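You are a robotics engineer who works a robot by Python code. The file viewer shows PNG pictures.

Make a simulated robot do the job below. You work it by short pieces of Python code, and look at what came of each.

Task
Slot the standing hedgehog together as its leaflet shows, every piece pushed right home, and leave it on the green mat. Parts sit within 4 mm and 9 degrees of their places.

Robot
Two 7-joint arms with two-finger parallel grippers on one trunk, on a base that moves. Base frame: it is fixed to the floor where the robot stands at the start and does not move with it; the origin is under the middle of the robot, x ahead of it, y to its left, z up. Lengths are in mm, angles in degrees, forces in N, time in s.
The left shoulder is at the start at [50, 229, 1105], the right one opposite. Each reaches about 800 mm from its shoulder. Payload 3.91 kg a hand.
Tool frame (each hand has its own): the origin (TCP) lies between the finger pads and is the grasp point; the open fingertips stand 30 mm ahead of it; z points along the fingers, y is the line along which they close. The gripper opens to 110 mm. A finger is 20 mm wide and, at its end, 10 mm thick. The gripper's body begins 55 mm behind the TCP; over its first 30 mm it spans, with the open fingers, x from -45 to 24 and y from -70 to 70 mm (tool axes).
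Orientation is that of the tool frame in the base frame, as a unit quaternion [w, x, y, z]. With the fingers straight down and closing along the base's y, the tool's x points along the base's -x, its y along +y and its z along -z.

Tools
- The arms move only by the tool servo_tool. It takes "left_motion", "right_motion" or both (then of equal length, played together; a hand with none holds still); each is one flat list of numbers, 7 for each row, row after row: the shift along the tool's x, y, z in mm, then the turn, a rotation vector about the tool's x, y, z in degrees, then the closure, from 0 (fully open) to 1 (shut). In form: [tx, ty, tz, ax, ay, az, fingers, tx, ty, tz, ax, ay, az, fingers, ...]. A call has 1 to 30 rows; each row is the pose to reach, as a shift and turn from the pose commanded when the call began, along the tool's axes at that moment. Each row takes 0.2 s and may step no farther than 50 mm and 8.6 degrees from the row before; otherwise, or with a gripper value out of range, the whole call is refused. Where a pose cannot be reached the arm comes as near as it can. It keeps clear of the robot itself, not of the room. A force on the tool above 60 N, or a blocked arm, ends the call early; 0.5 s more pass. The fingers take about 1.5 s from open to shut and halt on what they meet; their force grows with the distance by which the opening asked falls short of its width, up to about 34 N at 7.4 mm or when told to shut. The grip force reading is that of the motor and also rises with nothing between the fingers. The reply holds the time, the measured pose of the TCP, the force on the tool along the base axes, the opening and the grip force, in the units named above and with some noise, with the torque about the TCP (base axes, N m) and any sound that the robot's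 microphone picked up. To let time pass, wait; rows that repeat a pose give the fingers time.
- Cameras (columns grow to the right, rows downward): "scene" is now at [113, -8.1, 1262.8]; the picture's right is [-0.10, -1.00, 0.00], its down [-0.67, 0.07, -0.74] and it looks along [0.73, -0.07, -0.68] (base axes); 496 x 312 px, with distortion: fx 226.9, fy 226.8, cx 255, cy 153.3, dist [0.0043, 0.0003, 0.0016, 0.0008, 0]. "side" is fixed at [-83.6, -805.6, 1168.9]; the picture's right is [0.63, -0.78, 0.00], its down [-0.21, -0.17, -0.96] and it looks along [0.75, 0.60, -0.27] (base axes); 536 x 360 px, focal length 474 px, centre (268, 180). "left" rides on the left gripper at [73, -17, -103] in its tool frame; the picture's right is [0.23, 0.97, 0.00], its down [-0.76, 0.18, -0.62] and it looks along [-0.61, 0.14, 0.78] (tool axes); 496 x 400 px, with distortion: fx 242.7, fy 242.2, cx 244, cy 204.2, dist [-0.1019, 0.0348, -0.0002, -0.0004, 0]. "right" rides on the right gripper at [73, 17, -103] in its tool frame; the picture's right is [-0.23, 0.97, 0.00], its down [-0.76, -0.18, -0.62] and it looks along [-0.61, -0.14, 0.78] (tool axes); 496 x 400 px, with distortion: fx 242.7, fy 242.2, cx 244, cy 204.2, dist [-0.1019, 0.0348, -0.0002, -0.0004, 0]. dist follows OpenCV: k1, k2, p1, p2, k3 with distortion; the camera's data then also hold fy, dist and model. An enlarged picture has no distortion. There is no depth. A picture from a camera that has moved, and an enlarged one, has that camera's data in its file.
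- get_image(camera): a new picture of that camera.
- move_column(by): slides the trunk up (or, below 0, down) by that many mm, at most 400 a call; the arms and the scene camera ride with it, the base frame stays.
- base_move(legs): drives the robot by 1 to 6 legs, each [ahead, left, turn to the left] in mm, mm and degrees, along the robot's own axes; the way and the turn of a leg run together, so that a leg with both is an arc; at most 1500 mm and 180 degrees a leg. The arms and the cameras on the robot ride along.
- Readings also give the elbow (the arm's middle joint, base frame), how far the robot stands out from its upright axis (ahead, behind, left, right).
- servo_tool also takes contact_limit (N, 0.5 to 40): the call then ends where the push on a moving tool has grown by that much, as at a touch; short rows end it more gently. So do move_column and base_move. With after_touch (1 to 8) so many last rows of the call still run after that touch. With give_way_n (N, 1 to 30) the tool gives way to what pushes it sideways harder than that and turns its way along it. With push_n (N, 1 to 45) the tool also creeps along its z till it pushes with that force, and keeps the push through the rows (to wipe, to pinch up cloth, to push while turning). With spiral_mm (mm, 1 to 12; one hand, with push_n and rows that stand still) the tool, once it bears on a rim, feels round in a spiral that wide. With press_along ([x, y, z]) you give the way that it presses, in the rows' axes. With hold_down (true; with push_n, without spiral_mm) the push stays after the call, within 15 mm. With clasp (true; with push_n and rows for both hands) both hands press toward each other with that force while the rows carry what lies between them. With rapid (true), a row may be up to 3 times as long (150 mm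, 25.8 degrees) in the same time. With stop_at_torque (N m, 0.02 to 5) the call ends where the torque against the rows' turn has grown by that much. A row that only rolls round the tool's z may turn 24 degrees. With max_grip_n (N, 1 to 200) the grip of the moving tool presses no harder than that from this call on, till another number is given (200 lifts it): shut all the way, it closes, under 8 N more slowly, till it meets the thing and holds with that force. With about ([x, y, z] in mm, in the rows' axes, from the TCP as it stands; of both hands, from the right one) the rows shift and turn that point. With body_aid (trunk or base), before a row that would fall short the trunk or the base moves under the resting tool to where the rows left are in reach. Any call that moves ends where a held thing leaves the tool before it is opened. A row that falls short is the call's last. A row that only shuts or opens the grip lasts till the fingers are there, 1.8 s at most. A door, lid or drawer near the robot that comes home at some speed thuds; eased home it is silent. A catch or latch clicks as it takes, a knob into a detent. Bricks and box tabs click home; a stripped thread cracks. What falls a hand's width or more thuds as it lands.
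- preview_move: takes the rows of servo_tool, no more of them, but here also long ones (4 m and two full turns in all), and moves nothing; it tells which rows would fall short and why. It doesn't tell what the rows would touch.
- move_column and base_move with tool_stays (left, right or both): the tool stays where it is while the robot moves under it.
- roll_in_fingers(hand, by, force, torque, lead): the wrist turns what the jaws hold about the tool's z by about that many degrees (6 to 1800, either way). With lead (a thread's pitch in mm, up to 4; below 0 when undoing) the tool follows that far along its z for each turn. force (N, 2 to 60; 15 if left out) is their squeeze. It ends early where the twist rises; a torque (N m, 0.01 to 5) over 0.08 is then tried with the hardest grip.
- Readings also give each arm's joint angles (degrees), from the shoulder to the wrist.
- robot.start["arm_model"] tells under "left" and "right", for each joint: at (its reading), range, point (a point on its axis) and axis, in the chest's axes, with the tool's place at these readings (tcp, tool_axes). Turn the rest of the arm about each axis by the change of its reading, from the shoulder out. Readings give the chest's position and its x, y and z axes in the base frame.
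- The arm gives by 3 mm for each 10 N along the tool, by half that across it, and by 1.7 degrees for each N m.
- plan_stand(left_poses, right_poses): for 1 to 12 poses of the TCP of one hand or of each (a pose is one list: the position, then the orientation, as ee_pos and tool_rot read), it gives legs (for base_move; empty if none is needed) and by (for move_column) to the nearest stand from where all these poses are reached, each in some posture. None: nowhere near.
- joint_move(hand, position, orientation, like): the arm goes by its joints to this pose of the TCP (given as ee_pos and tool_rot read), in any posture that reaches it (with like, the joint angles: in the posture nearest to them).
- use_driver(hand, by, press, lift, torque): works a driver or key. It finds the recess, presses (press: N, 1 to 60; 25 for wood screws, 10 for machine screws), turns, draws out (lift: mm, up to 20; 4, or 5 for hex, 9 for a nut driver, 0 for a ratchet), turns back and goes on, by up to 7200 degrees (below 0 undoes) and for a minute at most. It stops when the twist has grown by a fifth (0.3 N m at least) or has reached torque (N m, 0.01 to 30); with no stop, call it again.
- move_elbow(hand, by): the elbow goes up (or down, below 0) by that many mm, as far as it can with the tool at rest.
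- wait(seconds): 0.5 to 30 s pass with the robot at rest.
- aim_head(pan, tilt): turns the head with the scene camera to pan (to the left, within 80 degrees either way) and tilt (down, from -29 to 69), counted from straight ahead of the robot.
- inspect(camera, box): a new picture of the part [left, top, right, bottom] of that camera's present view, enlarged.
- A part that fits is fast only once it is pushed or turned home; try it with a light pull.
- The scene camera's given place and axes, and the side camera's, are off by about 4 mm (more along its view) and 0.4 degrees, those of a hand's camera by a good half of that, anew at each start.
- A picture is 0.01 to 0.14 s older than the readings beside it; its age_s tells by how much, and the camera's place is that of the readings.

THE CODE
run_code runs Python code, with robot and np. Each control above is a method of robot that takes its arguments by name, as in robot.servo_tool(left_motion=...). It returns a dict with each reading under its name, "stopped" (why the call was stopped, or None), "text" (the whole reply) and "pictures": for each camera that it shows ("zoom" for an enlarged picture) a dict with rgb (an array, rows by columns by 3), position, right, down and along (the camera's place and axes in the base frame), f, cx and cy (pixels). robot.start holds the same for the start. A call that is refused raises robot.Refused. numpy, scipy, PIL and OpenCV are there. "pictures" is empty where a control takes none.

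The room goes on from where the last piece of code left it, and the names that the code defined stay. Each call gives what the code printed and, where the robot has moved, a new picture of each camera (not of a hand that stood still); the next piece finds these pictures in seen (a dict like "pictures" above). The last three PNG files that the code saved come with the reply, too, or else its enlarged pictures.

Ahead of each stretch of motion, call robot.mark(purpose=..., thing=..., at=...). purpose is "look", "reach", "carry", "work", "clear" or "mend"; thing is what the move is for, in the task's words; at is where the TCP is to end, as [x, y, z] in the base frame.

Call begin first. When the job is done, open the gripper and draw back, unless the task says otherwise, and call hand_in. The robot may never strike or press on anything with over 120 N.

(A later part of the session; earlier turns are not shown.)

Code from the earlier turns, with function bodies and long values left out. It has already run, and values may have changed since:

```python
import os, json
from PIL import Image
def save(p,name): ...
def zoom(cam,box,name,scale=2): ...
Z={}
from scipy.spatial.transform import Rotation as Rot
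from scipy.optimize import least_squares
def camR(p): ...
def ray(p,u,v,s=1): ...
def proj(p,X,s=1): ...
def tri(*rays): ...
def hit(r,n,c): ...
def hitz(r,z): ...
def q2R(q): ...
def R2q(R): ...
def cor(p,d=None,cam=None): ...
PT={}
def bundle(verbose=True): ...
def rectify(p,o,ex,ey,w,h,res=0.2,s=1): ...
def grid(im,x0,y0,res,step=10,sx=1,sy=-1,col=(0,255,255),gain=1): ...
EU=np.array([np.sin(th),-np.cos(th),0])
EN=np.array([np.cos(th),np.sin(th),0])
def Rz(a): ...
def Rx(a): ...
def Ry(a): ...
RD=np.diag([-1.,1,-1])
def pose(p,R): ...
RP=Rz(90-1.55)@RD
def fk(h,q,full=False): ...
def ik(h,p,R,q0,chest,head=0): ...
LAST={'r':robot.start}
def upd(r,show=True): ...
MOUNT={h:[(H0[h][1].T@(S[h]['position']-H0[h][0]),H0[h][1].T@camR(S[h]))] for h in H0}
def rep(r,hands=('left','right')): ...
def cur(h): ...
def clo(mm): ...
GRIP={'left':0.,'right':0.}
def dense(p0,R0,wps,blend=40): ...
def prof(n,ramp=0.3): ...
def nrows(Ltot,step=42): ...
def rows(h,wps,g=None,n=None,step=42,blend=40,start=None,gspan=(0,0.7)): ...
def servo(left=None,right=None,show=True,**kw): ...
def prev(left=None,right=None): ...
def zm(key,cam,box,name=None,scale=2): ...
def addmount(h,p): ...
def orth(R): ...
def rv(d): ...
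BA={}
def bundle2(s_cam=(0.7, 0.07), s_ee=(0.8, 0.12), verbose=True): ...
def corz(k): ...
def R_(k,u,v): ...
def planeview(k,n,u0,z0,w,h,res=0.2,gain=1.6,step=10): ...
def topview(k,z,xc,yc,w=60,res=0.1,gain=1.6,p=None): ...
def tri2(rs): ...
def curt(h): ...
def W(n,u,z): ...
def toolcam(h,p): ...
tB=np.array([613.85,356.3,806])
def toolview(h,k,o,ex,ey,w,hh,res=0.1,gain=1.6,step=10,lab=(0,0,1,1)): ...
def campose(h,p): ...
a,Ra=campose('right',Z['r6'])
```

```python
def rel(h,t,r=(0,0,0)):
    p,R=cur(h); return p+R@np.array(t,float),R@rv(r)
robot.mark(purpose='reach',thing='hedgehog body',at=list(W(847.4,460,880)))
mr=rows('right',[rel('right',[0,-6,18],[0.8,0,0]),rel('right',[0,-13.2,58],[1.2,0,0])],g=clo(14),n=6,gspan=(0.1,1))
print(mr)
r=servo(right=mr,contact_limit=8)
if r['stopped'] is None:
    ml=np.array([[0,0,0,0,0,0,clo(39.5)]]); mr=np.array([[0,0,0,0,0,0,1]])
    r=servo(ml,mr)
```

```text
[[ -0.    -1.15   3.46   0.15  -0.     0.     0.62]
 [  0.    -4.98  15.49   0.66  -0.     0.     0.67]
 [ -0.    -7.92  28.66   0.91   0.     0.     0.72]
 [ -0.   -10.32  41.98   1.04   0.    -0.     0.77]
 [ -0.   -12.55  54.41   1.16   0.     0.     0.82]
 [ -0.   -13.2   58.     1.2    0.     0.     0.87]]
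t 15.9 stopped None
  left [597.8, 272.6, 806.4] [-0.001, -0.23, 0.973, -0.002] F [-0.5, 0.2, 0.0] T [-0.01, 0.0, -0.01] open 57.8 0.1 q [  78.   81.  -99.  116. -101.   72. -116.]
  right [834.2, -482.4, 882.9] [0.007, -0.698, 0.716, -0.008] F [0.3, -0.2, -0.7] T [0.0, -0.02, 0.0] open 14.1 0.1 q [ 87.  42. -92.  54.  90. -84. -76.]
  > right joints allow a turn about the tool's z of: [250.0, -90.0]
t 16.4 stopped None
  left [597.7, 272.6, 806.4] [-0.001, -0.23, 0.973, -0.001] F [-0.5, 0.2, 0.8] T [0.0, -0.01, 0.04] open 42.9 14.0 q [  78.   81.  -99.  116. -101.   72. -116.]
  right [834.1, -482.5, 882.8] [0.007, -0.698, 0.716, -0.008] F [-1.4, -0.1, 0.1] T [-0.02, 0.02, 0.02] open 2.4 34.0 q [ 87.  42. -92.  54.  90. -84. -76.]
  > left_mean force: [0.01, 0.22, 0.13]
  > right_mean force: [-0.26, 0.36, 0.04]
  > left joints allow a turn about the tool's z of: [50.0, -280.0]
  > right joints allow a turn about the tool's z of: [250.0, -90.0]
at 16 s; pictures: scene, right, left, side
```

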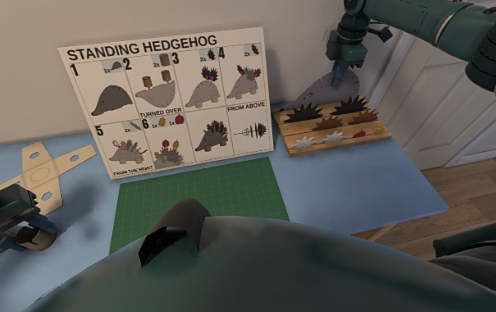

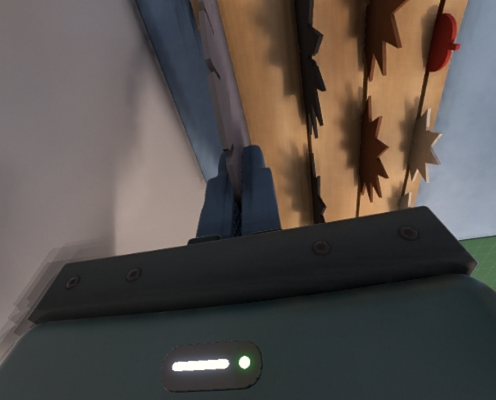

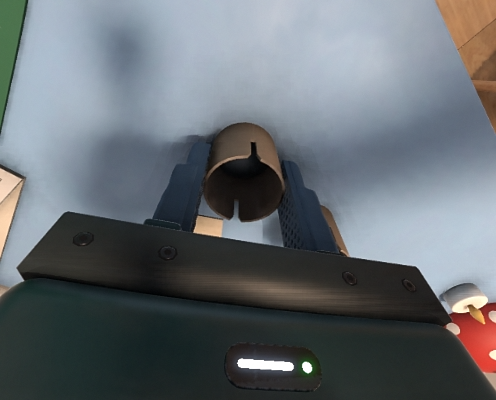

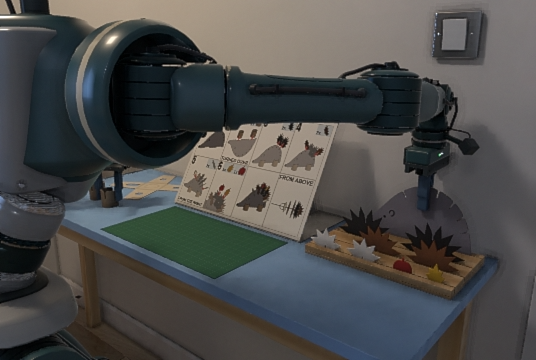

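```python
OFF={'left':np.zeros(3),'right':np.zeros(3)}
def best(h,pic=None):
    """hand pose from reading and camera data together"""
    pic=pic or robot.get_image(camera=h)['pictures'][h]; a,Ra=campose(h,pic); p,R=cur(h)
    return 0.65*a+0.35*p, orth(0.7*Ra+0.3*R)
for h in ('left','right'): addmount(h,seen[h]); print(h,campose(h,seen[h])[0],cur(h)[0])
zm('c8','scene',[290,45,385,125],'t.png'); zm('s5','side',[385,160,475,260],'t.png'); os.remove('t.png')
sl=best('left',seen['left']); sr=best('right',seen['right']); GRASP={'body':sr,'tubeA':sl}
N0=612.; DU=-360.
pA=W(N0,167,sl[0][2]+1.3)
robot.mark(purpose='carry',thing='leg tube (left) and hedgehog body (right)',at=list(pA))
n=20
ml=rows('left',[(sl[0]+[0,0,55],sl[1]),(pA+[0,0,55],RP),(pA+[0,0,5],RP)],n=n,start=sl,blend=50)
up=-sr[1][:,2]
mr=rows('right',[(sr[0]+up*30,sr[1]),(W(820,460,985),RP),(W(690,460,992),RP)],n=n,start=sr,blend=[12,22])
for row in mr: X=sr[0]+sr[1]@row[:3]; print('n %.1f z %.1f'%(X@EN,X[2]),end='; ')
prev(ml,mr)
r=servo(ml,mr)
```

```text
left [597.28 273.27 806.52] [597.7 272.6 806.4]
right [ 835.06 -483.26  882.61] [ 834.1 -482.5  882.8]
n 847.4 z 884.6; n 847.3 z 888.5; n 847.2 z 895.6; n 846.7 z 906.3; n 844.0 z 919.8; n 838.6 z 934.8; n 832.9 z 950.1; n 827.3 z 965.3; n 819.4 z 977.6; n 807.7 z 984.5; n 792.3 z 986.5; n 776.0 z 987.4; n 759.8 z 988.2; n 743.6 z 989.1; n 727.6 z 990.0; n 713.7 z 990.7; n 702.9 z 991.3; n 695.8 z 991.7; n 691.9 z 991.9; n 690.0 z 992.0; every row is in reach
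t 20.8 stopped None
  left [606.1, -182.8, 811.4] [0.001, -0.695, 0.719, 0.0] F [0.1, 0.3, -0.5] T [0.01, 0.0, -0.02] open 42.9 13.2 q [  78.    1.  -97.   92. -102.   84.   -0.]
  right [676.6, -478.3, 989.7] [-0.001, -0.697, 0.717, 0.002] F [-0.5, -0.4, 0.8] T [-0.01, 0.05, -0.02] open 2.4 33.9 q [ 100.   70.  -88.  101.   96. -100.  -57.]
  > left joints allow a turn about the tool's z of: [170.0, -190.0]
  > right joints allow a turn about the tool's z of: [230.0, -110.0]
at 21 s; pictures: scene, right, left, side, 066_zoom.png, 067_zoom.png
```

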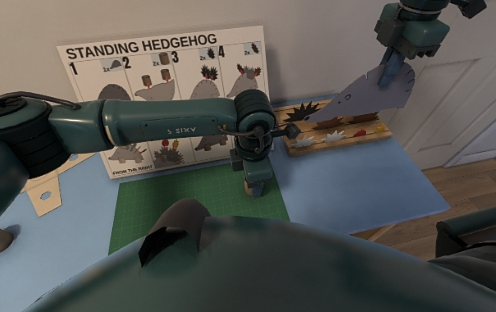

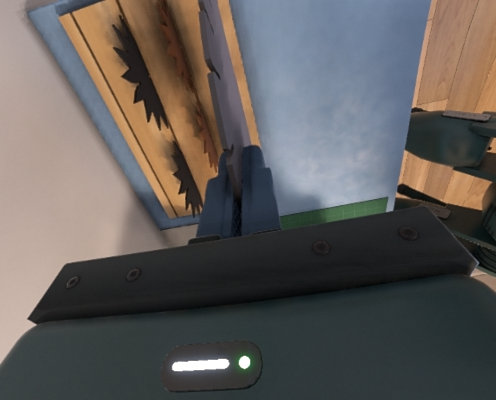

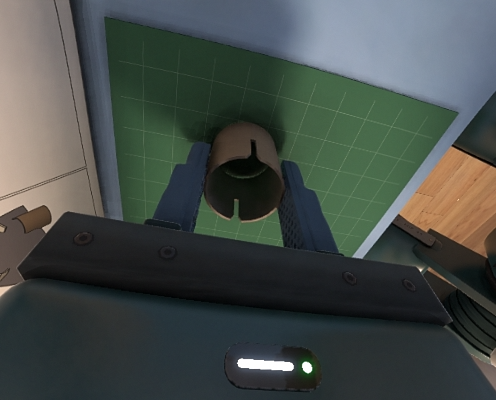

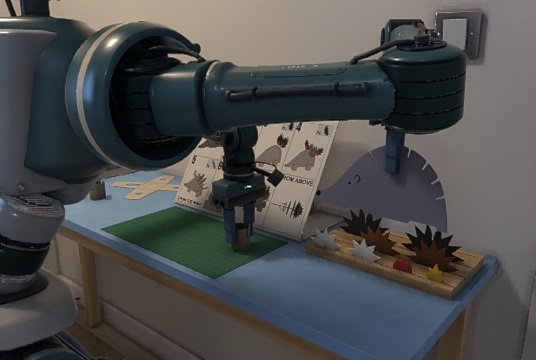

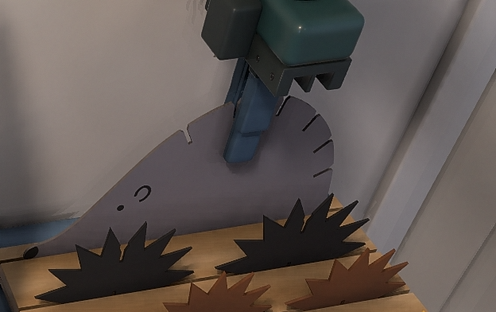

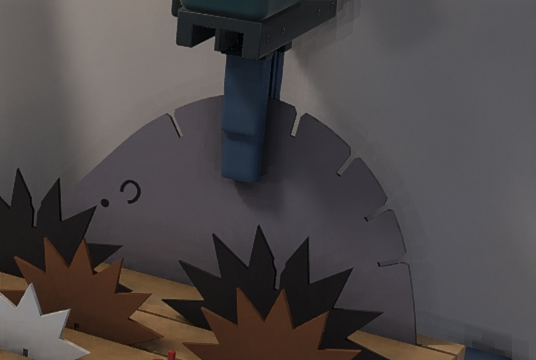

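```python
for h in ('left','right'): addmount(h,seen[h]); print(h,campose(h,seen[h])[0],cur(h)[0])
zm('s6','side',[312,135,452,240],'t.png'); zm('c9','scene',[300,50,425,130],'t.png'); zm('l7','left',[90,5,470,260],'t.png'); os.remove('t.png')
sr=best('right',seen['right']); print(sr[0]@EN,sr[0]@EU,sr[0][2], LAST['r']['chest position'])
def heldview(k,H,yf,x0,z0,w,hh,res=0.25,gain=1.8,step=10):
    """plane y=yf of the tool frame, drawn with tool x to the right and tool z down"""
    p,R=H; im=rectify(corz(k),p+R@np.array([x0,yf,z0]),R[:,0],R[:,2],w,hh,res); return grid(im,x0,z0,res,step,sx=1,sy=1,gain=gain)
Image.fromarray(heldview('s6',sr,1.25,-170,-30,290,160,0.2)).save('a.png')
Image.fromarray(heldview('c9',sr,1.25,-170,-30,290,160,0.2)).save('b.png')
```

```text
left [ 605.91 -182.89  810.72] [ 606.1 -182.8  811.4]
right [ 676.36 -478.22  992.47] [ 676.6 -478.3  989.7]
689.1352153286772 459.772370767691 991.4999513984976 [242.1, -100.1, 1104.5]
at 21 s; pictures: a.png, b.png
```

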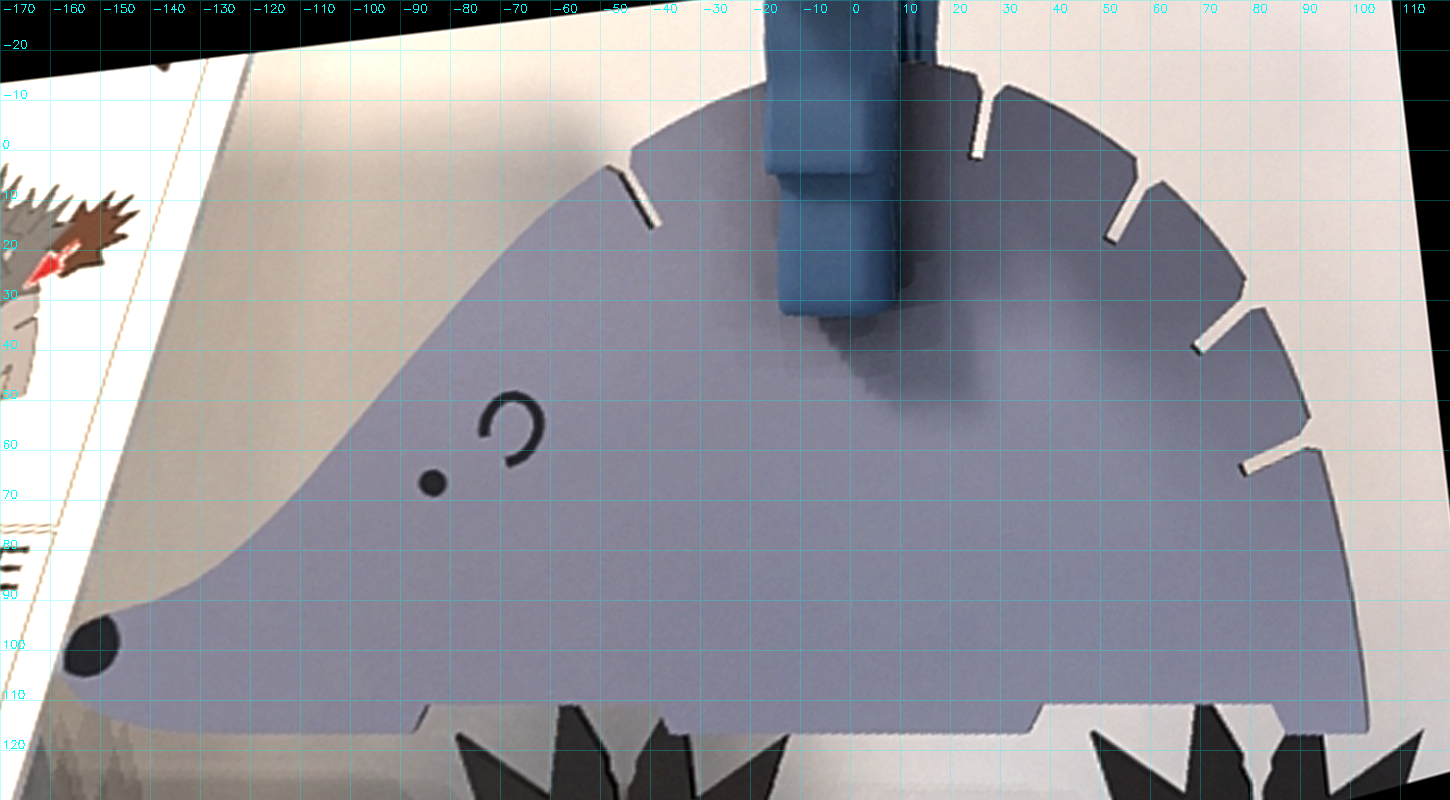

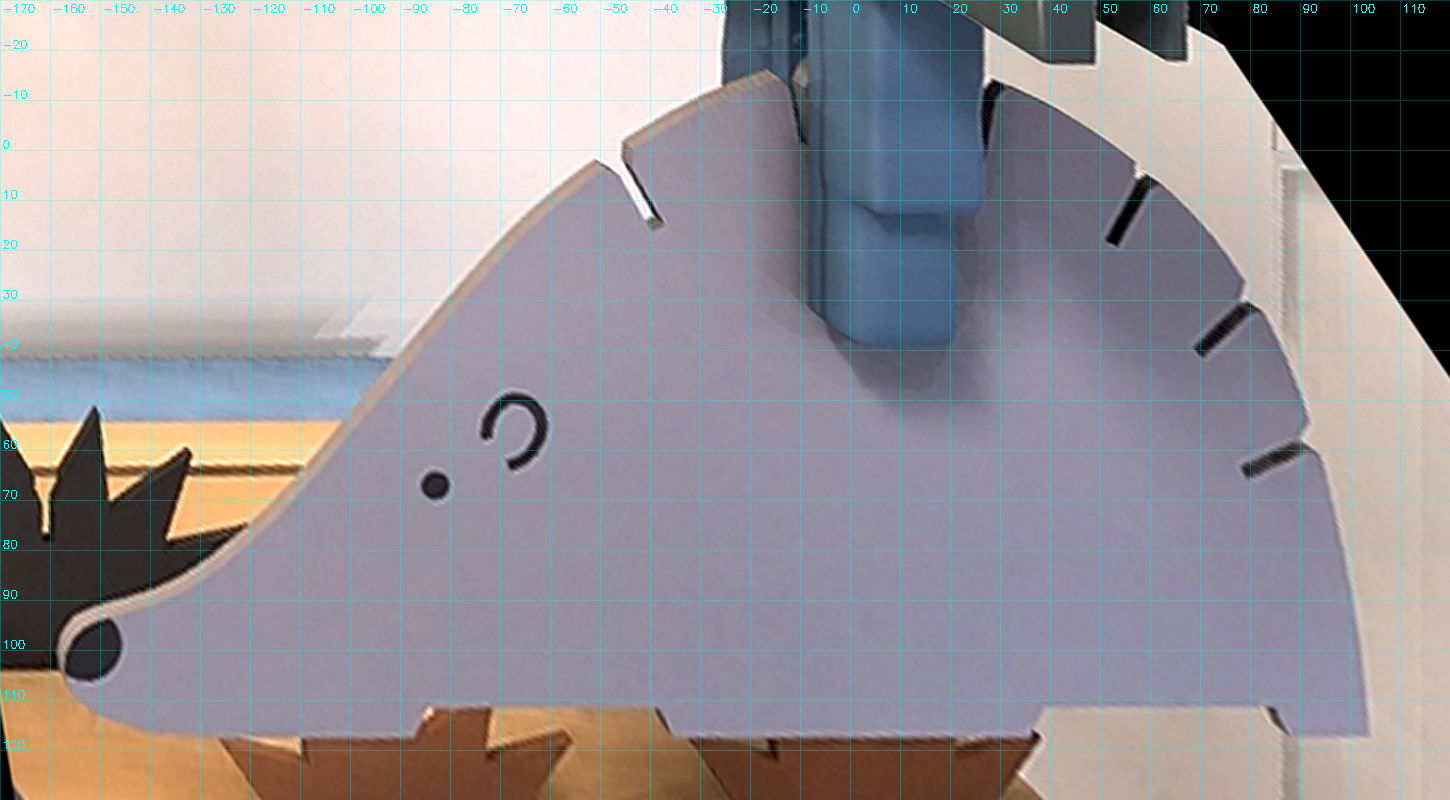

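```python
robot.mark(purpose='carry',thing='leg tube',at=list(pA))
g=GRIP['left']
r=servo(left=[[0,0,z,0,0,0,g] for z in (1.5,2.7,3.7,4.7,5.5)],contact_limit=2)
pl=robot.get_image(camera='left')['pictures']['left']; sl=best('left',pl); print(campose('left',pl)[0], sl[0]@EN, sl[0]@EU, np.degrees(Rot.from_matrix(sl[1]@RP.T).as_rotvec()))
zm('l8','left',[175,110,315,240],'t.png'); os.remove('t.png')
Image.fromarray(toolview('left','l8',[-32,-35,1.3],[0,1,0],[1,0,0],70,64,0.08,lab=(-35,-32,1,1),step=5)).save('a.png')
```

```text
t 22.2 stopped stopped in row 4 (left hand): the force on the tool changed by as much as was asked; the commanded pose now lies on the row's line, as far along as the tool got
  left [605.5, -183.5, 809.2] [0.0, -0.695, 0.719, 0.0] F [-0.2, -0.3, -0.3] T [0.0, -0.01, -0.02] open 42.9 13.3 q [  78.    1.  -97.   91. -102.   84.   -0.]
  right [676.8, -478.2, 989.6] [-0.001, -0.698, 0.716, 0.002] F [0.3, 0.5, 0.5] T [0.01, 0.01, 0.02] open 2.4 33.9 q [ 100.   70.  -88.  101.   96. -100.  -57.]
  > left joints allow a turn about the tool's z of: [170.0, -190.0]
  > stopped in row 4 (left hand): the force on the tool changed by as much as was asked; the commanded pose now lies on the row's line, as far along as the tool got
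[ 605.53 -183.14  808.97] 610.2521707180505 166.8222736311874 [ 0.11  0.02 -0.31]
at 22 s; pictures: scene, side, a.png
```

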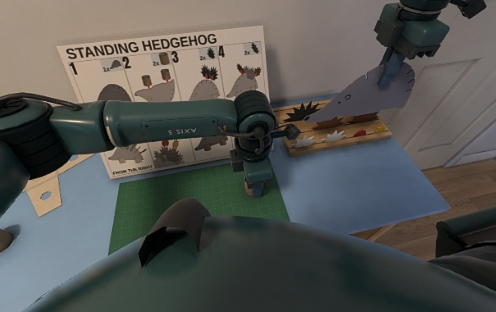

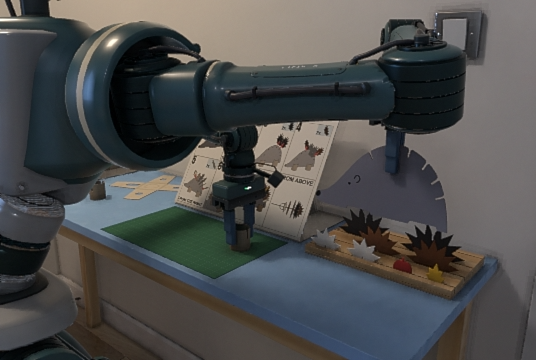

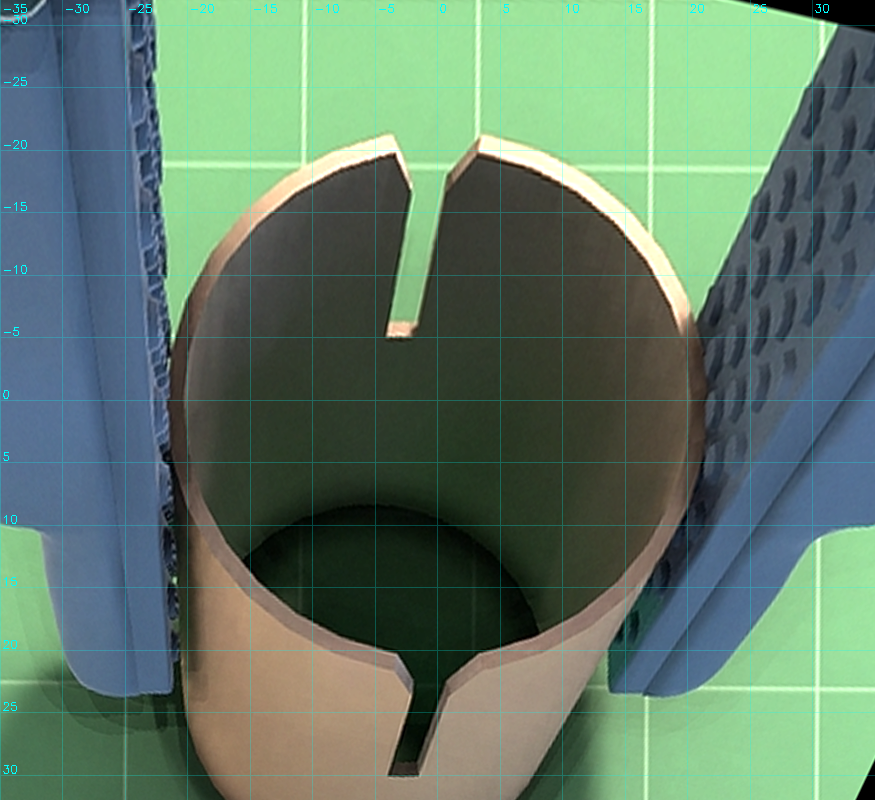

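```python
from scipy.ndimage import map_coordinates, gaussian_filter
print([ (round(PT[k]@EN,1),round(PT[k]@EU,1)) for k in ('matFL','matFR','matBR','matBL')])
ZM=761.6
GN=np.arange(1,11)*20+478.6; GU=np.arange(1,19)*20-151.8
def withpose(p,pos,R):
    q=dict(p); q['position']=pos; q['right'],q['down'],q['along']=R.T; return q
def gridfit(pics,search=(3.0,1.0,0.5),prior=(2.0,0.3),dbg=None):
    """pics: pictures of one camera at one moment (already corrected); returns the 6-dof change that puts the mat's grid in place"""
    p0=pics[0]; R0=orth(camR(p0)); c0=np.array(p0['position'],float); d=np.zeros(6)
    pts=[];dirs=[]
    for n in GN:
        for u in np.arange(GU[0]-6,GU[-1]+6,2.0):
            if np.min(abs(GU-u))>2.5: pts.append(W(n,u,ZM)); dirs.append(EN)
    for u in GU:
        for n in np.arange(GN[0]-6,GN[-1]+6,2.0):
            if np.min(abs(GN-n))>2.5: pts.append(W(n,u,ZM)); dirs.append(EU)
    pts=np.array(pts); dirs=np.array(dirs)
    ims=[gaussian_filter(p['rgb'].astype(float),(0.6,0.6,0)) for p in pics]
    for sr_ in search:
        obs=[]
        for p,im in zip(pics,ims):
            q=withpose(p,c0+d[:3],rv(d[3:])@R0); ts=np.arange(-sr_-1.6,sr_+1.61,0.1)
            ok=((pts-q['position'])@q['along'])>30
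            P=pts[ok]; D=dirs[ok]; uv=proj(q,(P[:,None]+ts[None,:,None]*D[:,None]).reshape(-1,3)).reshape(len(P),len(ts),2)
            h,w=im.shape[:2]; ins=((uv[...,0]>2)&(uv[...,0]<w-2)&(uv[...,1]>2)&(uv[...,1]<h-2)).all(1)
            if 'dist' in q: 
                c=(P-q['position'])@camR(q); ins&=np.hypot(c[:,0],c[:,1])/c[:,2]<1.5
            P,D,uv=P[ins],D[ins],uv[ins]
            if not len(P): continue
            v=np.stack([map_coordinates(im[...,k],[uv[...,1]-.5,uv[...,0]-.5],order=1) for k in range(3)],-1)
            green=((v[...,1]>v[...,0]*1.08)&(v[...,1]>v[...,2]*1.08)).mean(1)>0.9
            L=v.sum(-1); rid=L[:,14:-14]-np.maximum(L[:,:-28],L[:,28:]); j=rid.argmax(1); good=green&(rid.max(1)>0.05*np.median(L,1))&(j>0)&(j<rid.shape[1]-1)
            for i in np.where(good)[0]:
                jj=j[i]+14; wv=np.clip(L[i,jj-10:jj+11]-L[i,[jj-14,jj+14]].mean(),0,None)**2; t=(wv*ts[jj-10:jj+11]).sum()/wv.sum()
                X=P[i]+t*D[i]; c=(X-q['position'])@camR(q); obs.append((c/c[2],P[i],D[i]))
        C=np.array([o[0] for o in obs]); P=np.array([o[1] for o in obs]); D=np.array([o[2] for o in obs])
        def f(x):
            dd=C@(rv(x[3:])@R0).T; o=c0+x[:3]; X=o+dd*((ZM-o[2])/dd[:,2])[:,None]
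            return np.r_[((X-P)*D).sum(1)/0.15,x[:3]/prior[0],x[3:]/prior[1]]
        s=least_squares(f,d,loss='cauchy'); d=s.x
    if dbg: print('  grid: %d samples, median %.2f mm, change'%(len(C),np.median(abs(s.fun[:-6]))*0.15),d)
    return d
def handcam(h,p,H):
    t=toolcam(h,p); return withpose(p,H[0]+H[1]@t['position'],H[1]@camR(t))
def gridhand(h,pics,H,dbg=True):
    cs=[handcam(h,p,H) for p in pics]; d=gridfit(cs,dbg=dbg); Rd=rv(d[3:]); c=cs[0]['position']
    return c+d[:3]+Rd@(H[0]-c),Rd@H[1]
zm('l9','left',[90,5,290,160],'t.png'); zm('l10','left',[270,50,470,205],'t.png'); os.remove('t.png')
HA=gridhand('left',[Z['l9'],Z['l10']],sl)
print(HA[0]@EN,HA[0]@EU,HA[0][2],np.degrees(Rot.from_matrix(HA[1]@RP.T).as_rotvec()))
for k in ('m3','l5','m1','m2','r3','r5'):
    try: print(k,end=''); gridfit([corz(k)],dbg=True)
    except Exception as e: print(e)
im=rectify(handcam('left',Z['l9'],HA),W(710,100,ZM),EU,-EN,140,130,0.15); Image.fromarray(grid(im,100,710,0.15,10)).save('a.png')
```

```text
[(np.float64(478.5), np.float64(-151.6)), (np.float64(479.1), np.float64(227.7)), (np.float64(698.2), np.float64(227.7)), (np.float64(698.3), np.float64(-152.8))]
  grid: 381 samples, median 0.01 mm, change [-0.03 -0.73 -0.11 -0.01  0.03 -0.15]
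610.3795694298384 167.52950375774398 808.9316392747699 [ 0.1   0.05 -0.46]
m3  grid: 2088 samples, median 0.07 mm, change [ 0.14 -2.14 -0.16  0.24 -0.07 -0.06]
l5  grid: 88 samples, median 0.01 mm, change [ 0.59 -0.59  0.37  0.02  0.03 -0.14]
m1  grid: 1795 samples, median 0.10 mm, change [ 1.46 -0.95  0.11  0.15  0.02 -0.08]
m2  grid: 457 samples, median 0.11 mm, change [-1.16  2.41 -0.86  0.02 -0.03 -0.16]
r3  grid: 176 samples, median 0.08 mm, change [-0.78  0.43 -0.32 -0.04 -0.08 -0.07]
r5  grid: 23 samples, median 0.06 mm, change [-0.61  0.84 -0.87 -0.06  0.   -0.11]
at 22 s; pictures: a.png
```

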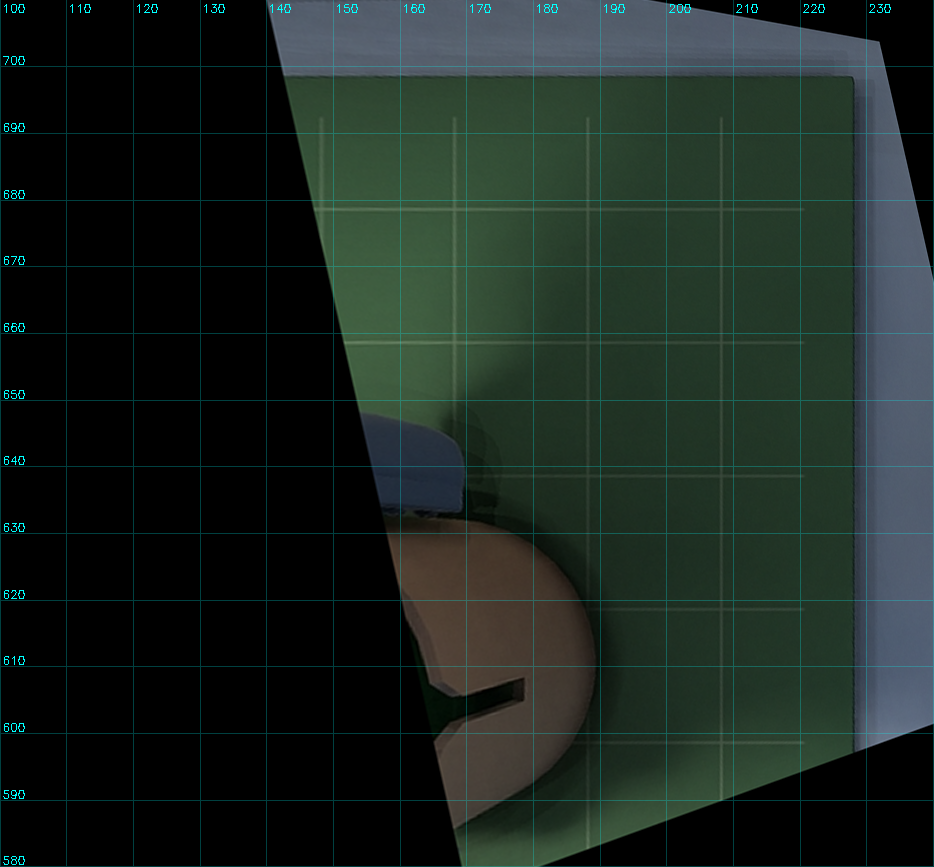

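```python
TA=HA[0]+HA[1]@np.array([0.2,-0.05,0])
robot.mark(purpose='clear',thing='leg tube',at=list(sl[0]+[0,0,65]))
r=servo(left=[[0,0,0,0,0,0,clo(58)]],show=False)
robot.mark(purpose='reach',thing='second leg tube',at=list(tB))
RB=Rz(20.1)@RD
ml=rows('left',[(sl[0]+[0,0,70],sl[1]),(tB+[0,0,75],RB),(tB+[0,0,0.3],RB)],start=sl,blend=35,step=46); print(len(ml))
r=servo(left=ml)
zm('l11','left',[175,110,315,240],'t.png'); os.remove('t.png')
sl=best('left'); print(sl[0])
Image.fromarray(toolview('left','l11',[-32,-35,sl[0][2]-805.0],[0,1,0],[1,0,0],70,64,0.08,lab=(-35,-32,1,1),step=5)).save('a.png')
```

```text
21
t 27.3 stopped None
  left [613.1, 356.8, 804.5] [0.001, -0.175, 0.985, 0.001] F [0.6, 0.4, -0.1] T [0.02, -0.02, -0.04] open 58.1 0.0 q [  74.   84.  -93.  104.  -96.   72. -140.]
  right [676.8, -478.2, 989.6] [-0.001, -0.698, 0.716, 0.002] F [0.2, 0.1, 0.1] T [0.01, -0.03, 0.0] open 2.4 33.8 q [ 100.   70.  -88.  101.   96. -100.  -57.]
  > left joints allow a turn about the tool's z of: [30.0, -310.0]
[613.09 355.83 804.88]
at 27 s; pictures: scene, left, side, a.png
```

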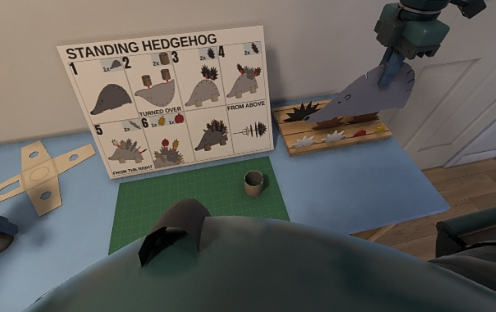

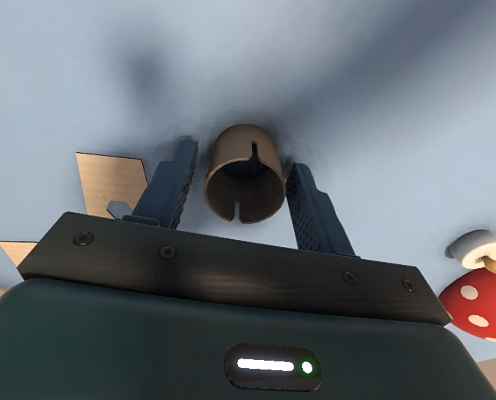

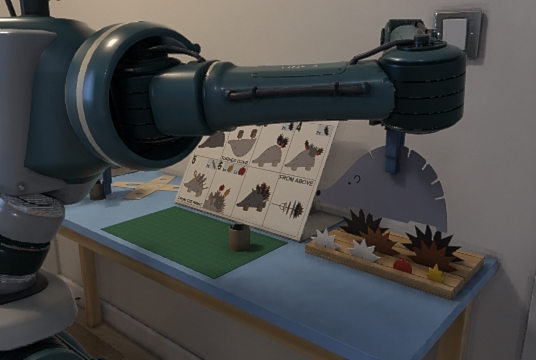

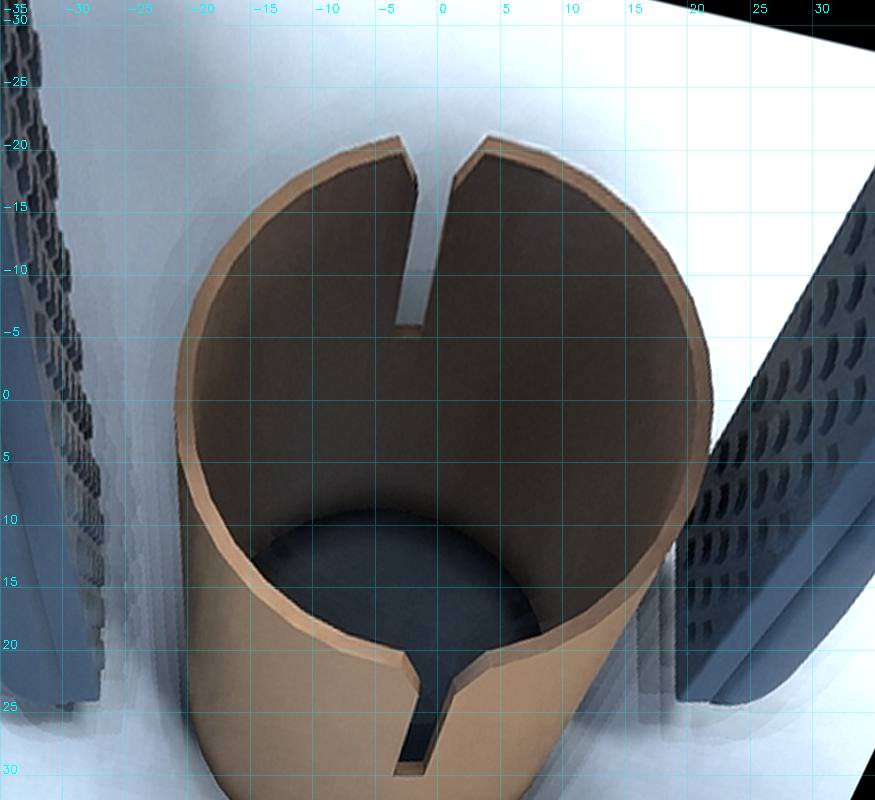

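```python
r=servo(left=[[0,0,0,0,0,0,clo(39.5)]],show=False)
sl=best('left'); dzB=sl[0][2]+2.6
pB=W(610.4,44.3-0.15,dzB)
robot.mark(purpose='carry',thing='second leg tube',at=list(pB))
ml=rows('left',[(sl[0]+[0,0,45],sl[1]),(pB+[0,0,45],RP),(pB+[0,0,5],RP)],start=sl,blend=40,step=44); print(len(ml))
r=servo(left=ml)
def mathand(h,boxes=([90,5,290,160],[270,50,470,205]),dbg=True):
    ps=[robot.inspect(camera=h,box=b)['pictures']['zoom'] for b in boxes]
    H=gridhand(h,ps,best(h,ps[0]),dbg); print('  %s n %.2f u %.2f z %.2f'%(h,H[0]@EN,H[0]@EU,H[0][2]),'turn from RP',np.degrees(Rot.from_matrix(H[1]@RP.T).as_rotvec())); return H
HB=mathand('left')
zm('l12','left',[175,110,315,240],'t.png'); os.remove('t.png')
Image.fromarray(toolview('left','l12',[-32,-35,0],[0,1,0],[1,0,0],70,64,0.08,lab=(-35,-32,1,1),step=5)).save('a.png')
```

```text
16
t 31.4 stopped None
  left [607.3, -61.0, 815.3] [-0.003, -0.696, 0.718, -0.002] F [0.7, -0.1, -0.5] T [0.02, -0.03, 0.02] open 42.7 13.3 q [  77.   24.  -95.  110. -104.   84.   -4.]
  right [676.8, -478.2, 989.6] [-0.001, -0.698, 0.716, 0.002] F [-0.2, -1.1, -0.4] T [-0.02, 0.0, 0.05] open 2.4 33.9 q [ 100.   70.  -88.  100.   96. -100.  -57.]
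  > left joints allow a turn about the tool's z of: [170.0, -190.0]
  grid: 625 samples, median 0.02 mm, change [-0.23  0.35 -0.01 -0.    0.07 -0.25]
  left n 609.38 u 44.63 z 814.93 turn from RP [-0.38  0.22 -0.51]
at 31 s; pictures: scene, left, side, a.png
```

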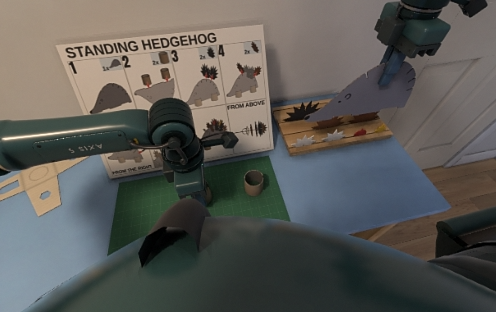

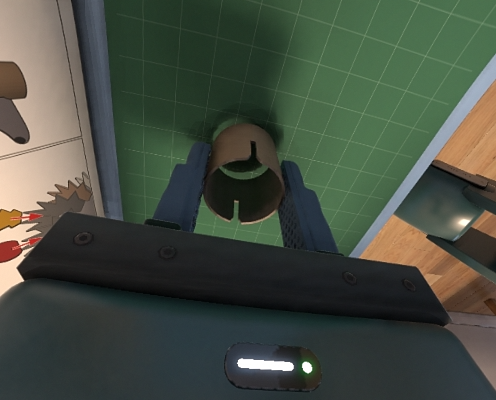

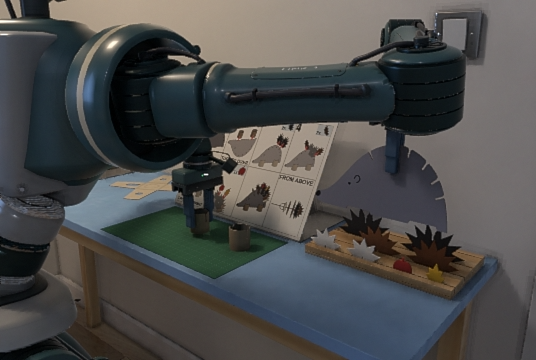

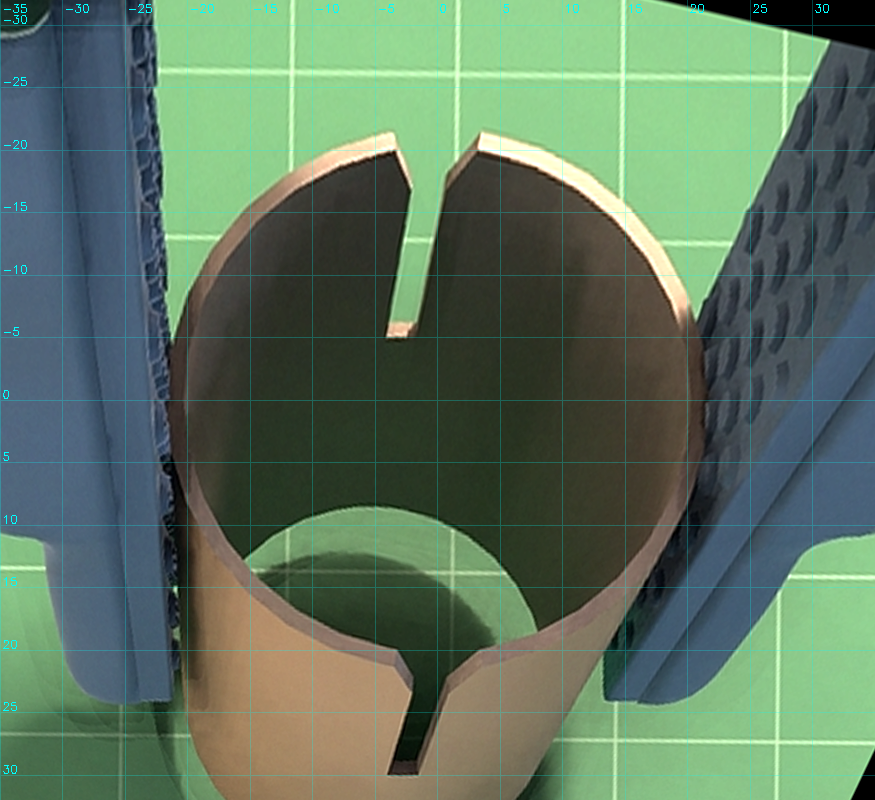

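```python
def lin(h,H,poses,g=None):
    g=GRIP[h] if g is None else g; gs=g if hasattr(g,'__len__') else [g]*len(poses)
    return np.array([list(H[1].T@(p-H[0]))+list(np.degrees(Rot.from_matrix(H[1].T@R).as_rotvec()))+[gg] for (p,R),gg in zip(poses,gs)])
r=servo(left=lin('left',HB,[(W(610.4,44.3,z),RP) for z in (811.5,809.3,808.2,807.2,806.2,805.2)]),contact_limit=2)
HB=mathand('left')
```

```text
t 33.2 stopped stopped in row 6 (left hand): the force on the tool changed by as much as was asked; the commanded pose now lies on the row's line, as far along as the tool got
  left [608.6, -60.4, 807.5] [0.0, -0.698, 0.716, 0.0] F [0.2, 0.4, 0.0] T [0.0, 0.0, 0.02] open 42.7 13.2 q [  77.   24.  -96.  110. -105.   84.   -4.]
  right [676.7, -478.3, 989.6] [-0.001, -0.698, 0.716, 0.002] F [-0.3, -1.0, -0.9] T [-0.02, -0.02, 0.0] open 2.4 34.3 q [ 100.   70.  -88.  100.   96. -100.  -57.]
  > left joints allow a turn about the tool's z of: [170.0, -190.0]
  > stopped in row 6 (left hand): the force on the tool changed by as much as was asked; the commanded pose now lies on the row's line, as far along as the tool got
  grid: 597 samples, median 0.02 mm, change [ 0.53 -0.29 -0.41  0.01  0.05 -0.18]
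  left n 610.20 u 44.12 z 807.62 turn from RP [ 0.12  0.1  -0.02]
at 33 s; pictures: scene, left, side, 093_zoom.png, 094_zoom.png
```

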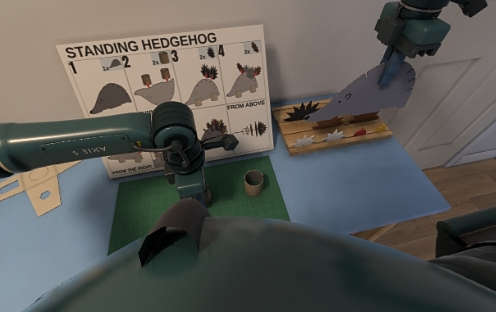

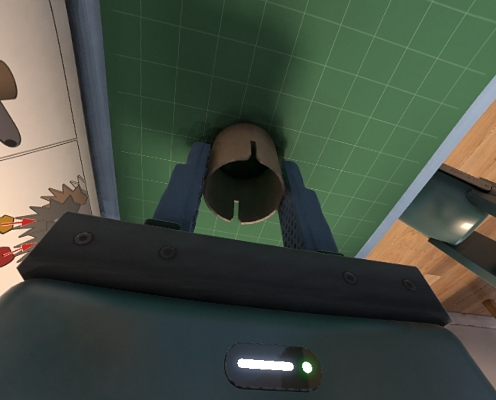

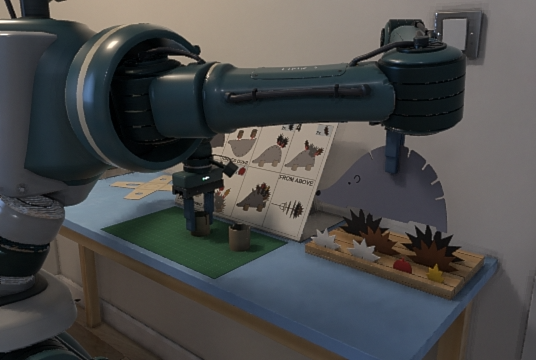

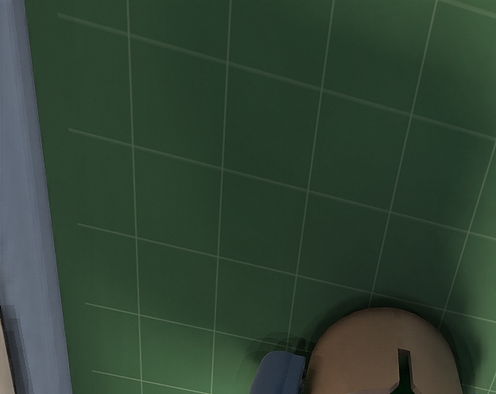

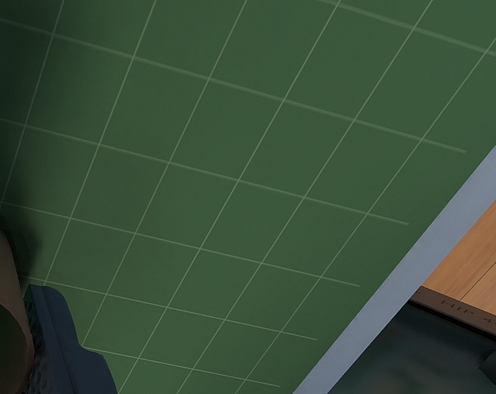

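```python
def tiltR(a,base):  # turn about the mat's cross axis; a>0 leans the hand toward the tail
    return Rot.from_rotvec(EN*np.radians(a)).as_matrix()@base
RL=tiltR(-75,RP); print(RL[:,2],RL[:,0])
pHold=W(610.3,30,823)-30*RL[:,2]
def handpts(H,op,h):
    pts=[]
    def box(x0,x1,y0,y1,z0,z1,st=8):
        g=np.meshgrid(*[np.linspace(a,b,max(2,int((b-a)/st)+1)) for a,b in((x0,x1),(y0,y1),(z0,z1))]); pts.append(np.stack(g,-1).reshape(-1,3))
    for s in (1,-1):
        a,b=sorted((s*op/2,s*(op/2+10))); box(-10,10,a,b,5,30,4); a,b=sorted((s*op/2,s*(op/2+16))); box(-11,11,a,b,-55,5,5)
    box(-24,24,-57,57,-105,-55); box(-45,-24,-25,25,-120,-55); box(-40,40,-40,40,-235,-105,12)
    cy=17 if h=='right' else -17; box(62,100,cy-18,cy+22,-132,-92)
    return H[0]+np.vstack(pts)@H[1].T
from scipy.spatial import cKDTree
def gap(A,B): return cKDTree(A).query(B)[0].min()
BODYO=np.array([(-157.5,102),(-150,92),(-130,85),(-110,66),(-90,42),(-70,19),(-48,3),(-20,-13),(5,-18),(30,-13),(57,2),(79,25),(92,53),(99,85),(103.5,117),(0,117),(-140,116)])
def bodypts(H):
    o=np.vstack([np.linspace(BODYO[i],BODYO[(i+1)%len(BODYO)],10) for i in range(len(BODYO))]); return H[0]+np.c_[o[:,0],np.zeros(len(o)),o[:,1]]@H[1].T
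def rowpose(H,row): return H[0]+H[1]@row[:3],H[1]@rv(row[3:6])
robot.mark(purpose='clear',thing='second leg tube',at=list(HB[0]+[0,0,55]))
r=servo(left=[[0,0,0,0,0,0,clo(58)]],show=False)
sr=best('right'); n=18
ml=rows('left',[(HB[0]+[0,0,62],RP),(pHold-100*RL[:,2],RL)],g=clo(24),n=n,start=HB,blend=22,gspan=(0.35,0.9))
mr=rows('right',[(W(610.3,106.2,975),RP),(W(610.3,106.2,931),RP)],n=n,start=sr,blend=70)
print([round(gap(handpts(rowpose(HB,a),58,'left'),np.vstack([bodypts(rowpose(sr,b)),handpts(rowpose(sr,b),3,'right')]))) for a,b in zip(ml,mr)])
print([round(rowpose(HB,a)[0][2]) for a in ml],[(round(rowpose(sr,a)[0]@EU),round(rowpose(sr,a)[0][2])) for a in mr])
prev(ml,mr)
```

```text
[-0.03 -0.97 -0.26] [-0.01 -0.26  0.97]
[160, 154, 143, 134, 135, 135, 136, 122, 102, 82, 63, 47, 35, 30, 29, 32, 34, 36]
[812, 822, 841, 864, 869, 867, 866, 865, 864, 863, 862, 861, 860, 858, 858, 857, 857, 857] [(456, 991), (448, 991), (433, 990), (410, 989), (382, 988), (352, 986), (322, 985), (292, 984), (261, 982), (231, 981), (201, 979), (171, 978), (141, 977), (115, 973), (107, 958), (106, 943), (106, 935), (106, 931)]
every row is in reach
at 34 s; pictures: scene, left, side
```

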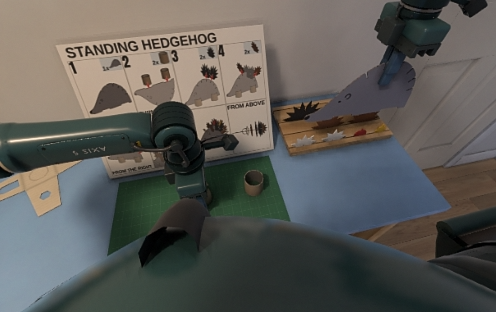

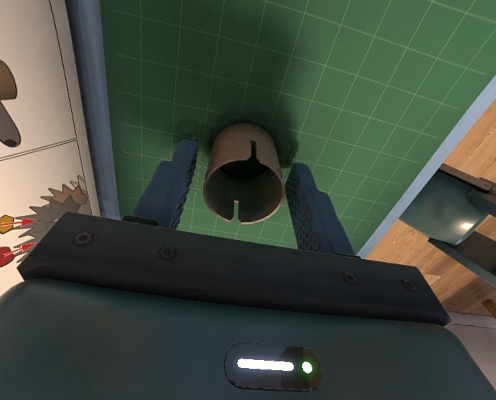

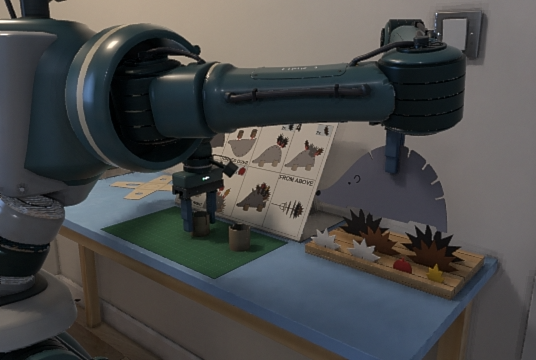

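```python
robot.mark(purpose='carry',thing='hedgehog body',at=list(W(610.3,106.2,931)))
r=servo(ml,mr); print(r['left_elbow'],r['right_elbow'],r['chest position'])
HR=mathand('right',([250,0,450,160],[30,0,230,160]))
zm('s7','side',[170,150,290,265],'a.png'); zm('r7','right',[170,20,330,230],'b.png'); zm('l13','left',[150,0,350,200],'c.png')
```

```text
t 38.3 stopped None
  left [611.4, 79.9, 856.7] [-0.431, -0.555, 0.568, -0.428] F [0.3, 0.2, -0.1] T [0.0, -0.01, 0.01] open 24.4 0.0 q [  36.   70.  -63.  106.  -30.   53. -102.]
  right [607.5, -123.1, 930.9] [-0.001, -0.698, 0.716, 0.002] F [-0.4, 0.2, -0.2] T [0.01, -0.01, 0.02] open 2.4 34.4 q [ 96.  21. -92. 111.  95. -88.   1.]
  > left joints allow a turn about the tool's z of: [90.0, -310.0]
  > right joints allow a turn about the tool's z of: [170.0, -170.0]
[370.3, 410.2, 1007.0] [585.8, -423.1, 1130.9] [241.1, -100.9, 1102.2]
  grid: 839 samples, median 0.03 mm, change [-0.76  0.05  0.12  0.07 -0.07 -0.11]
  right n 609.72 u 106.91 z 931.09 turn from RP [ 0.19  0.15 -0.09]
at 38 s; pictures: scene, right, left, side, a.png, b.png, c.png
```

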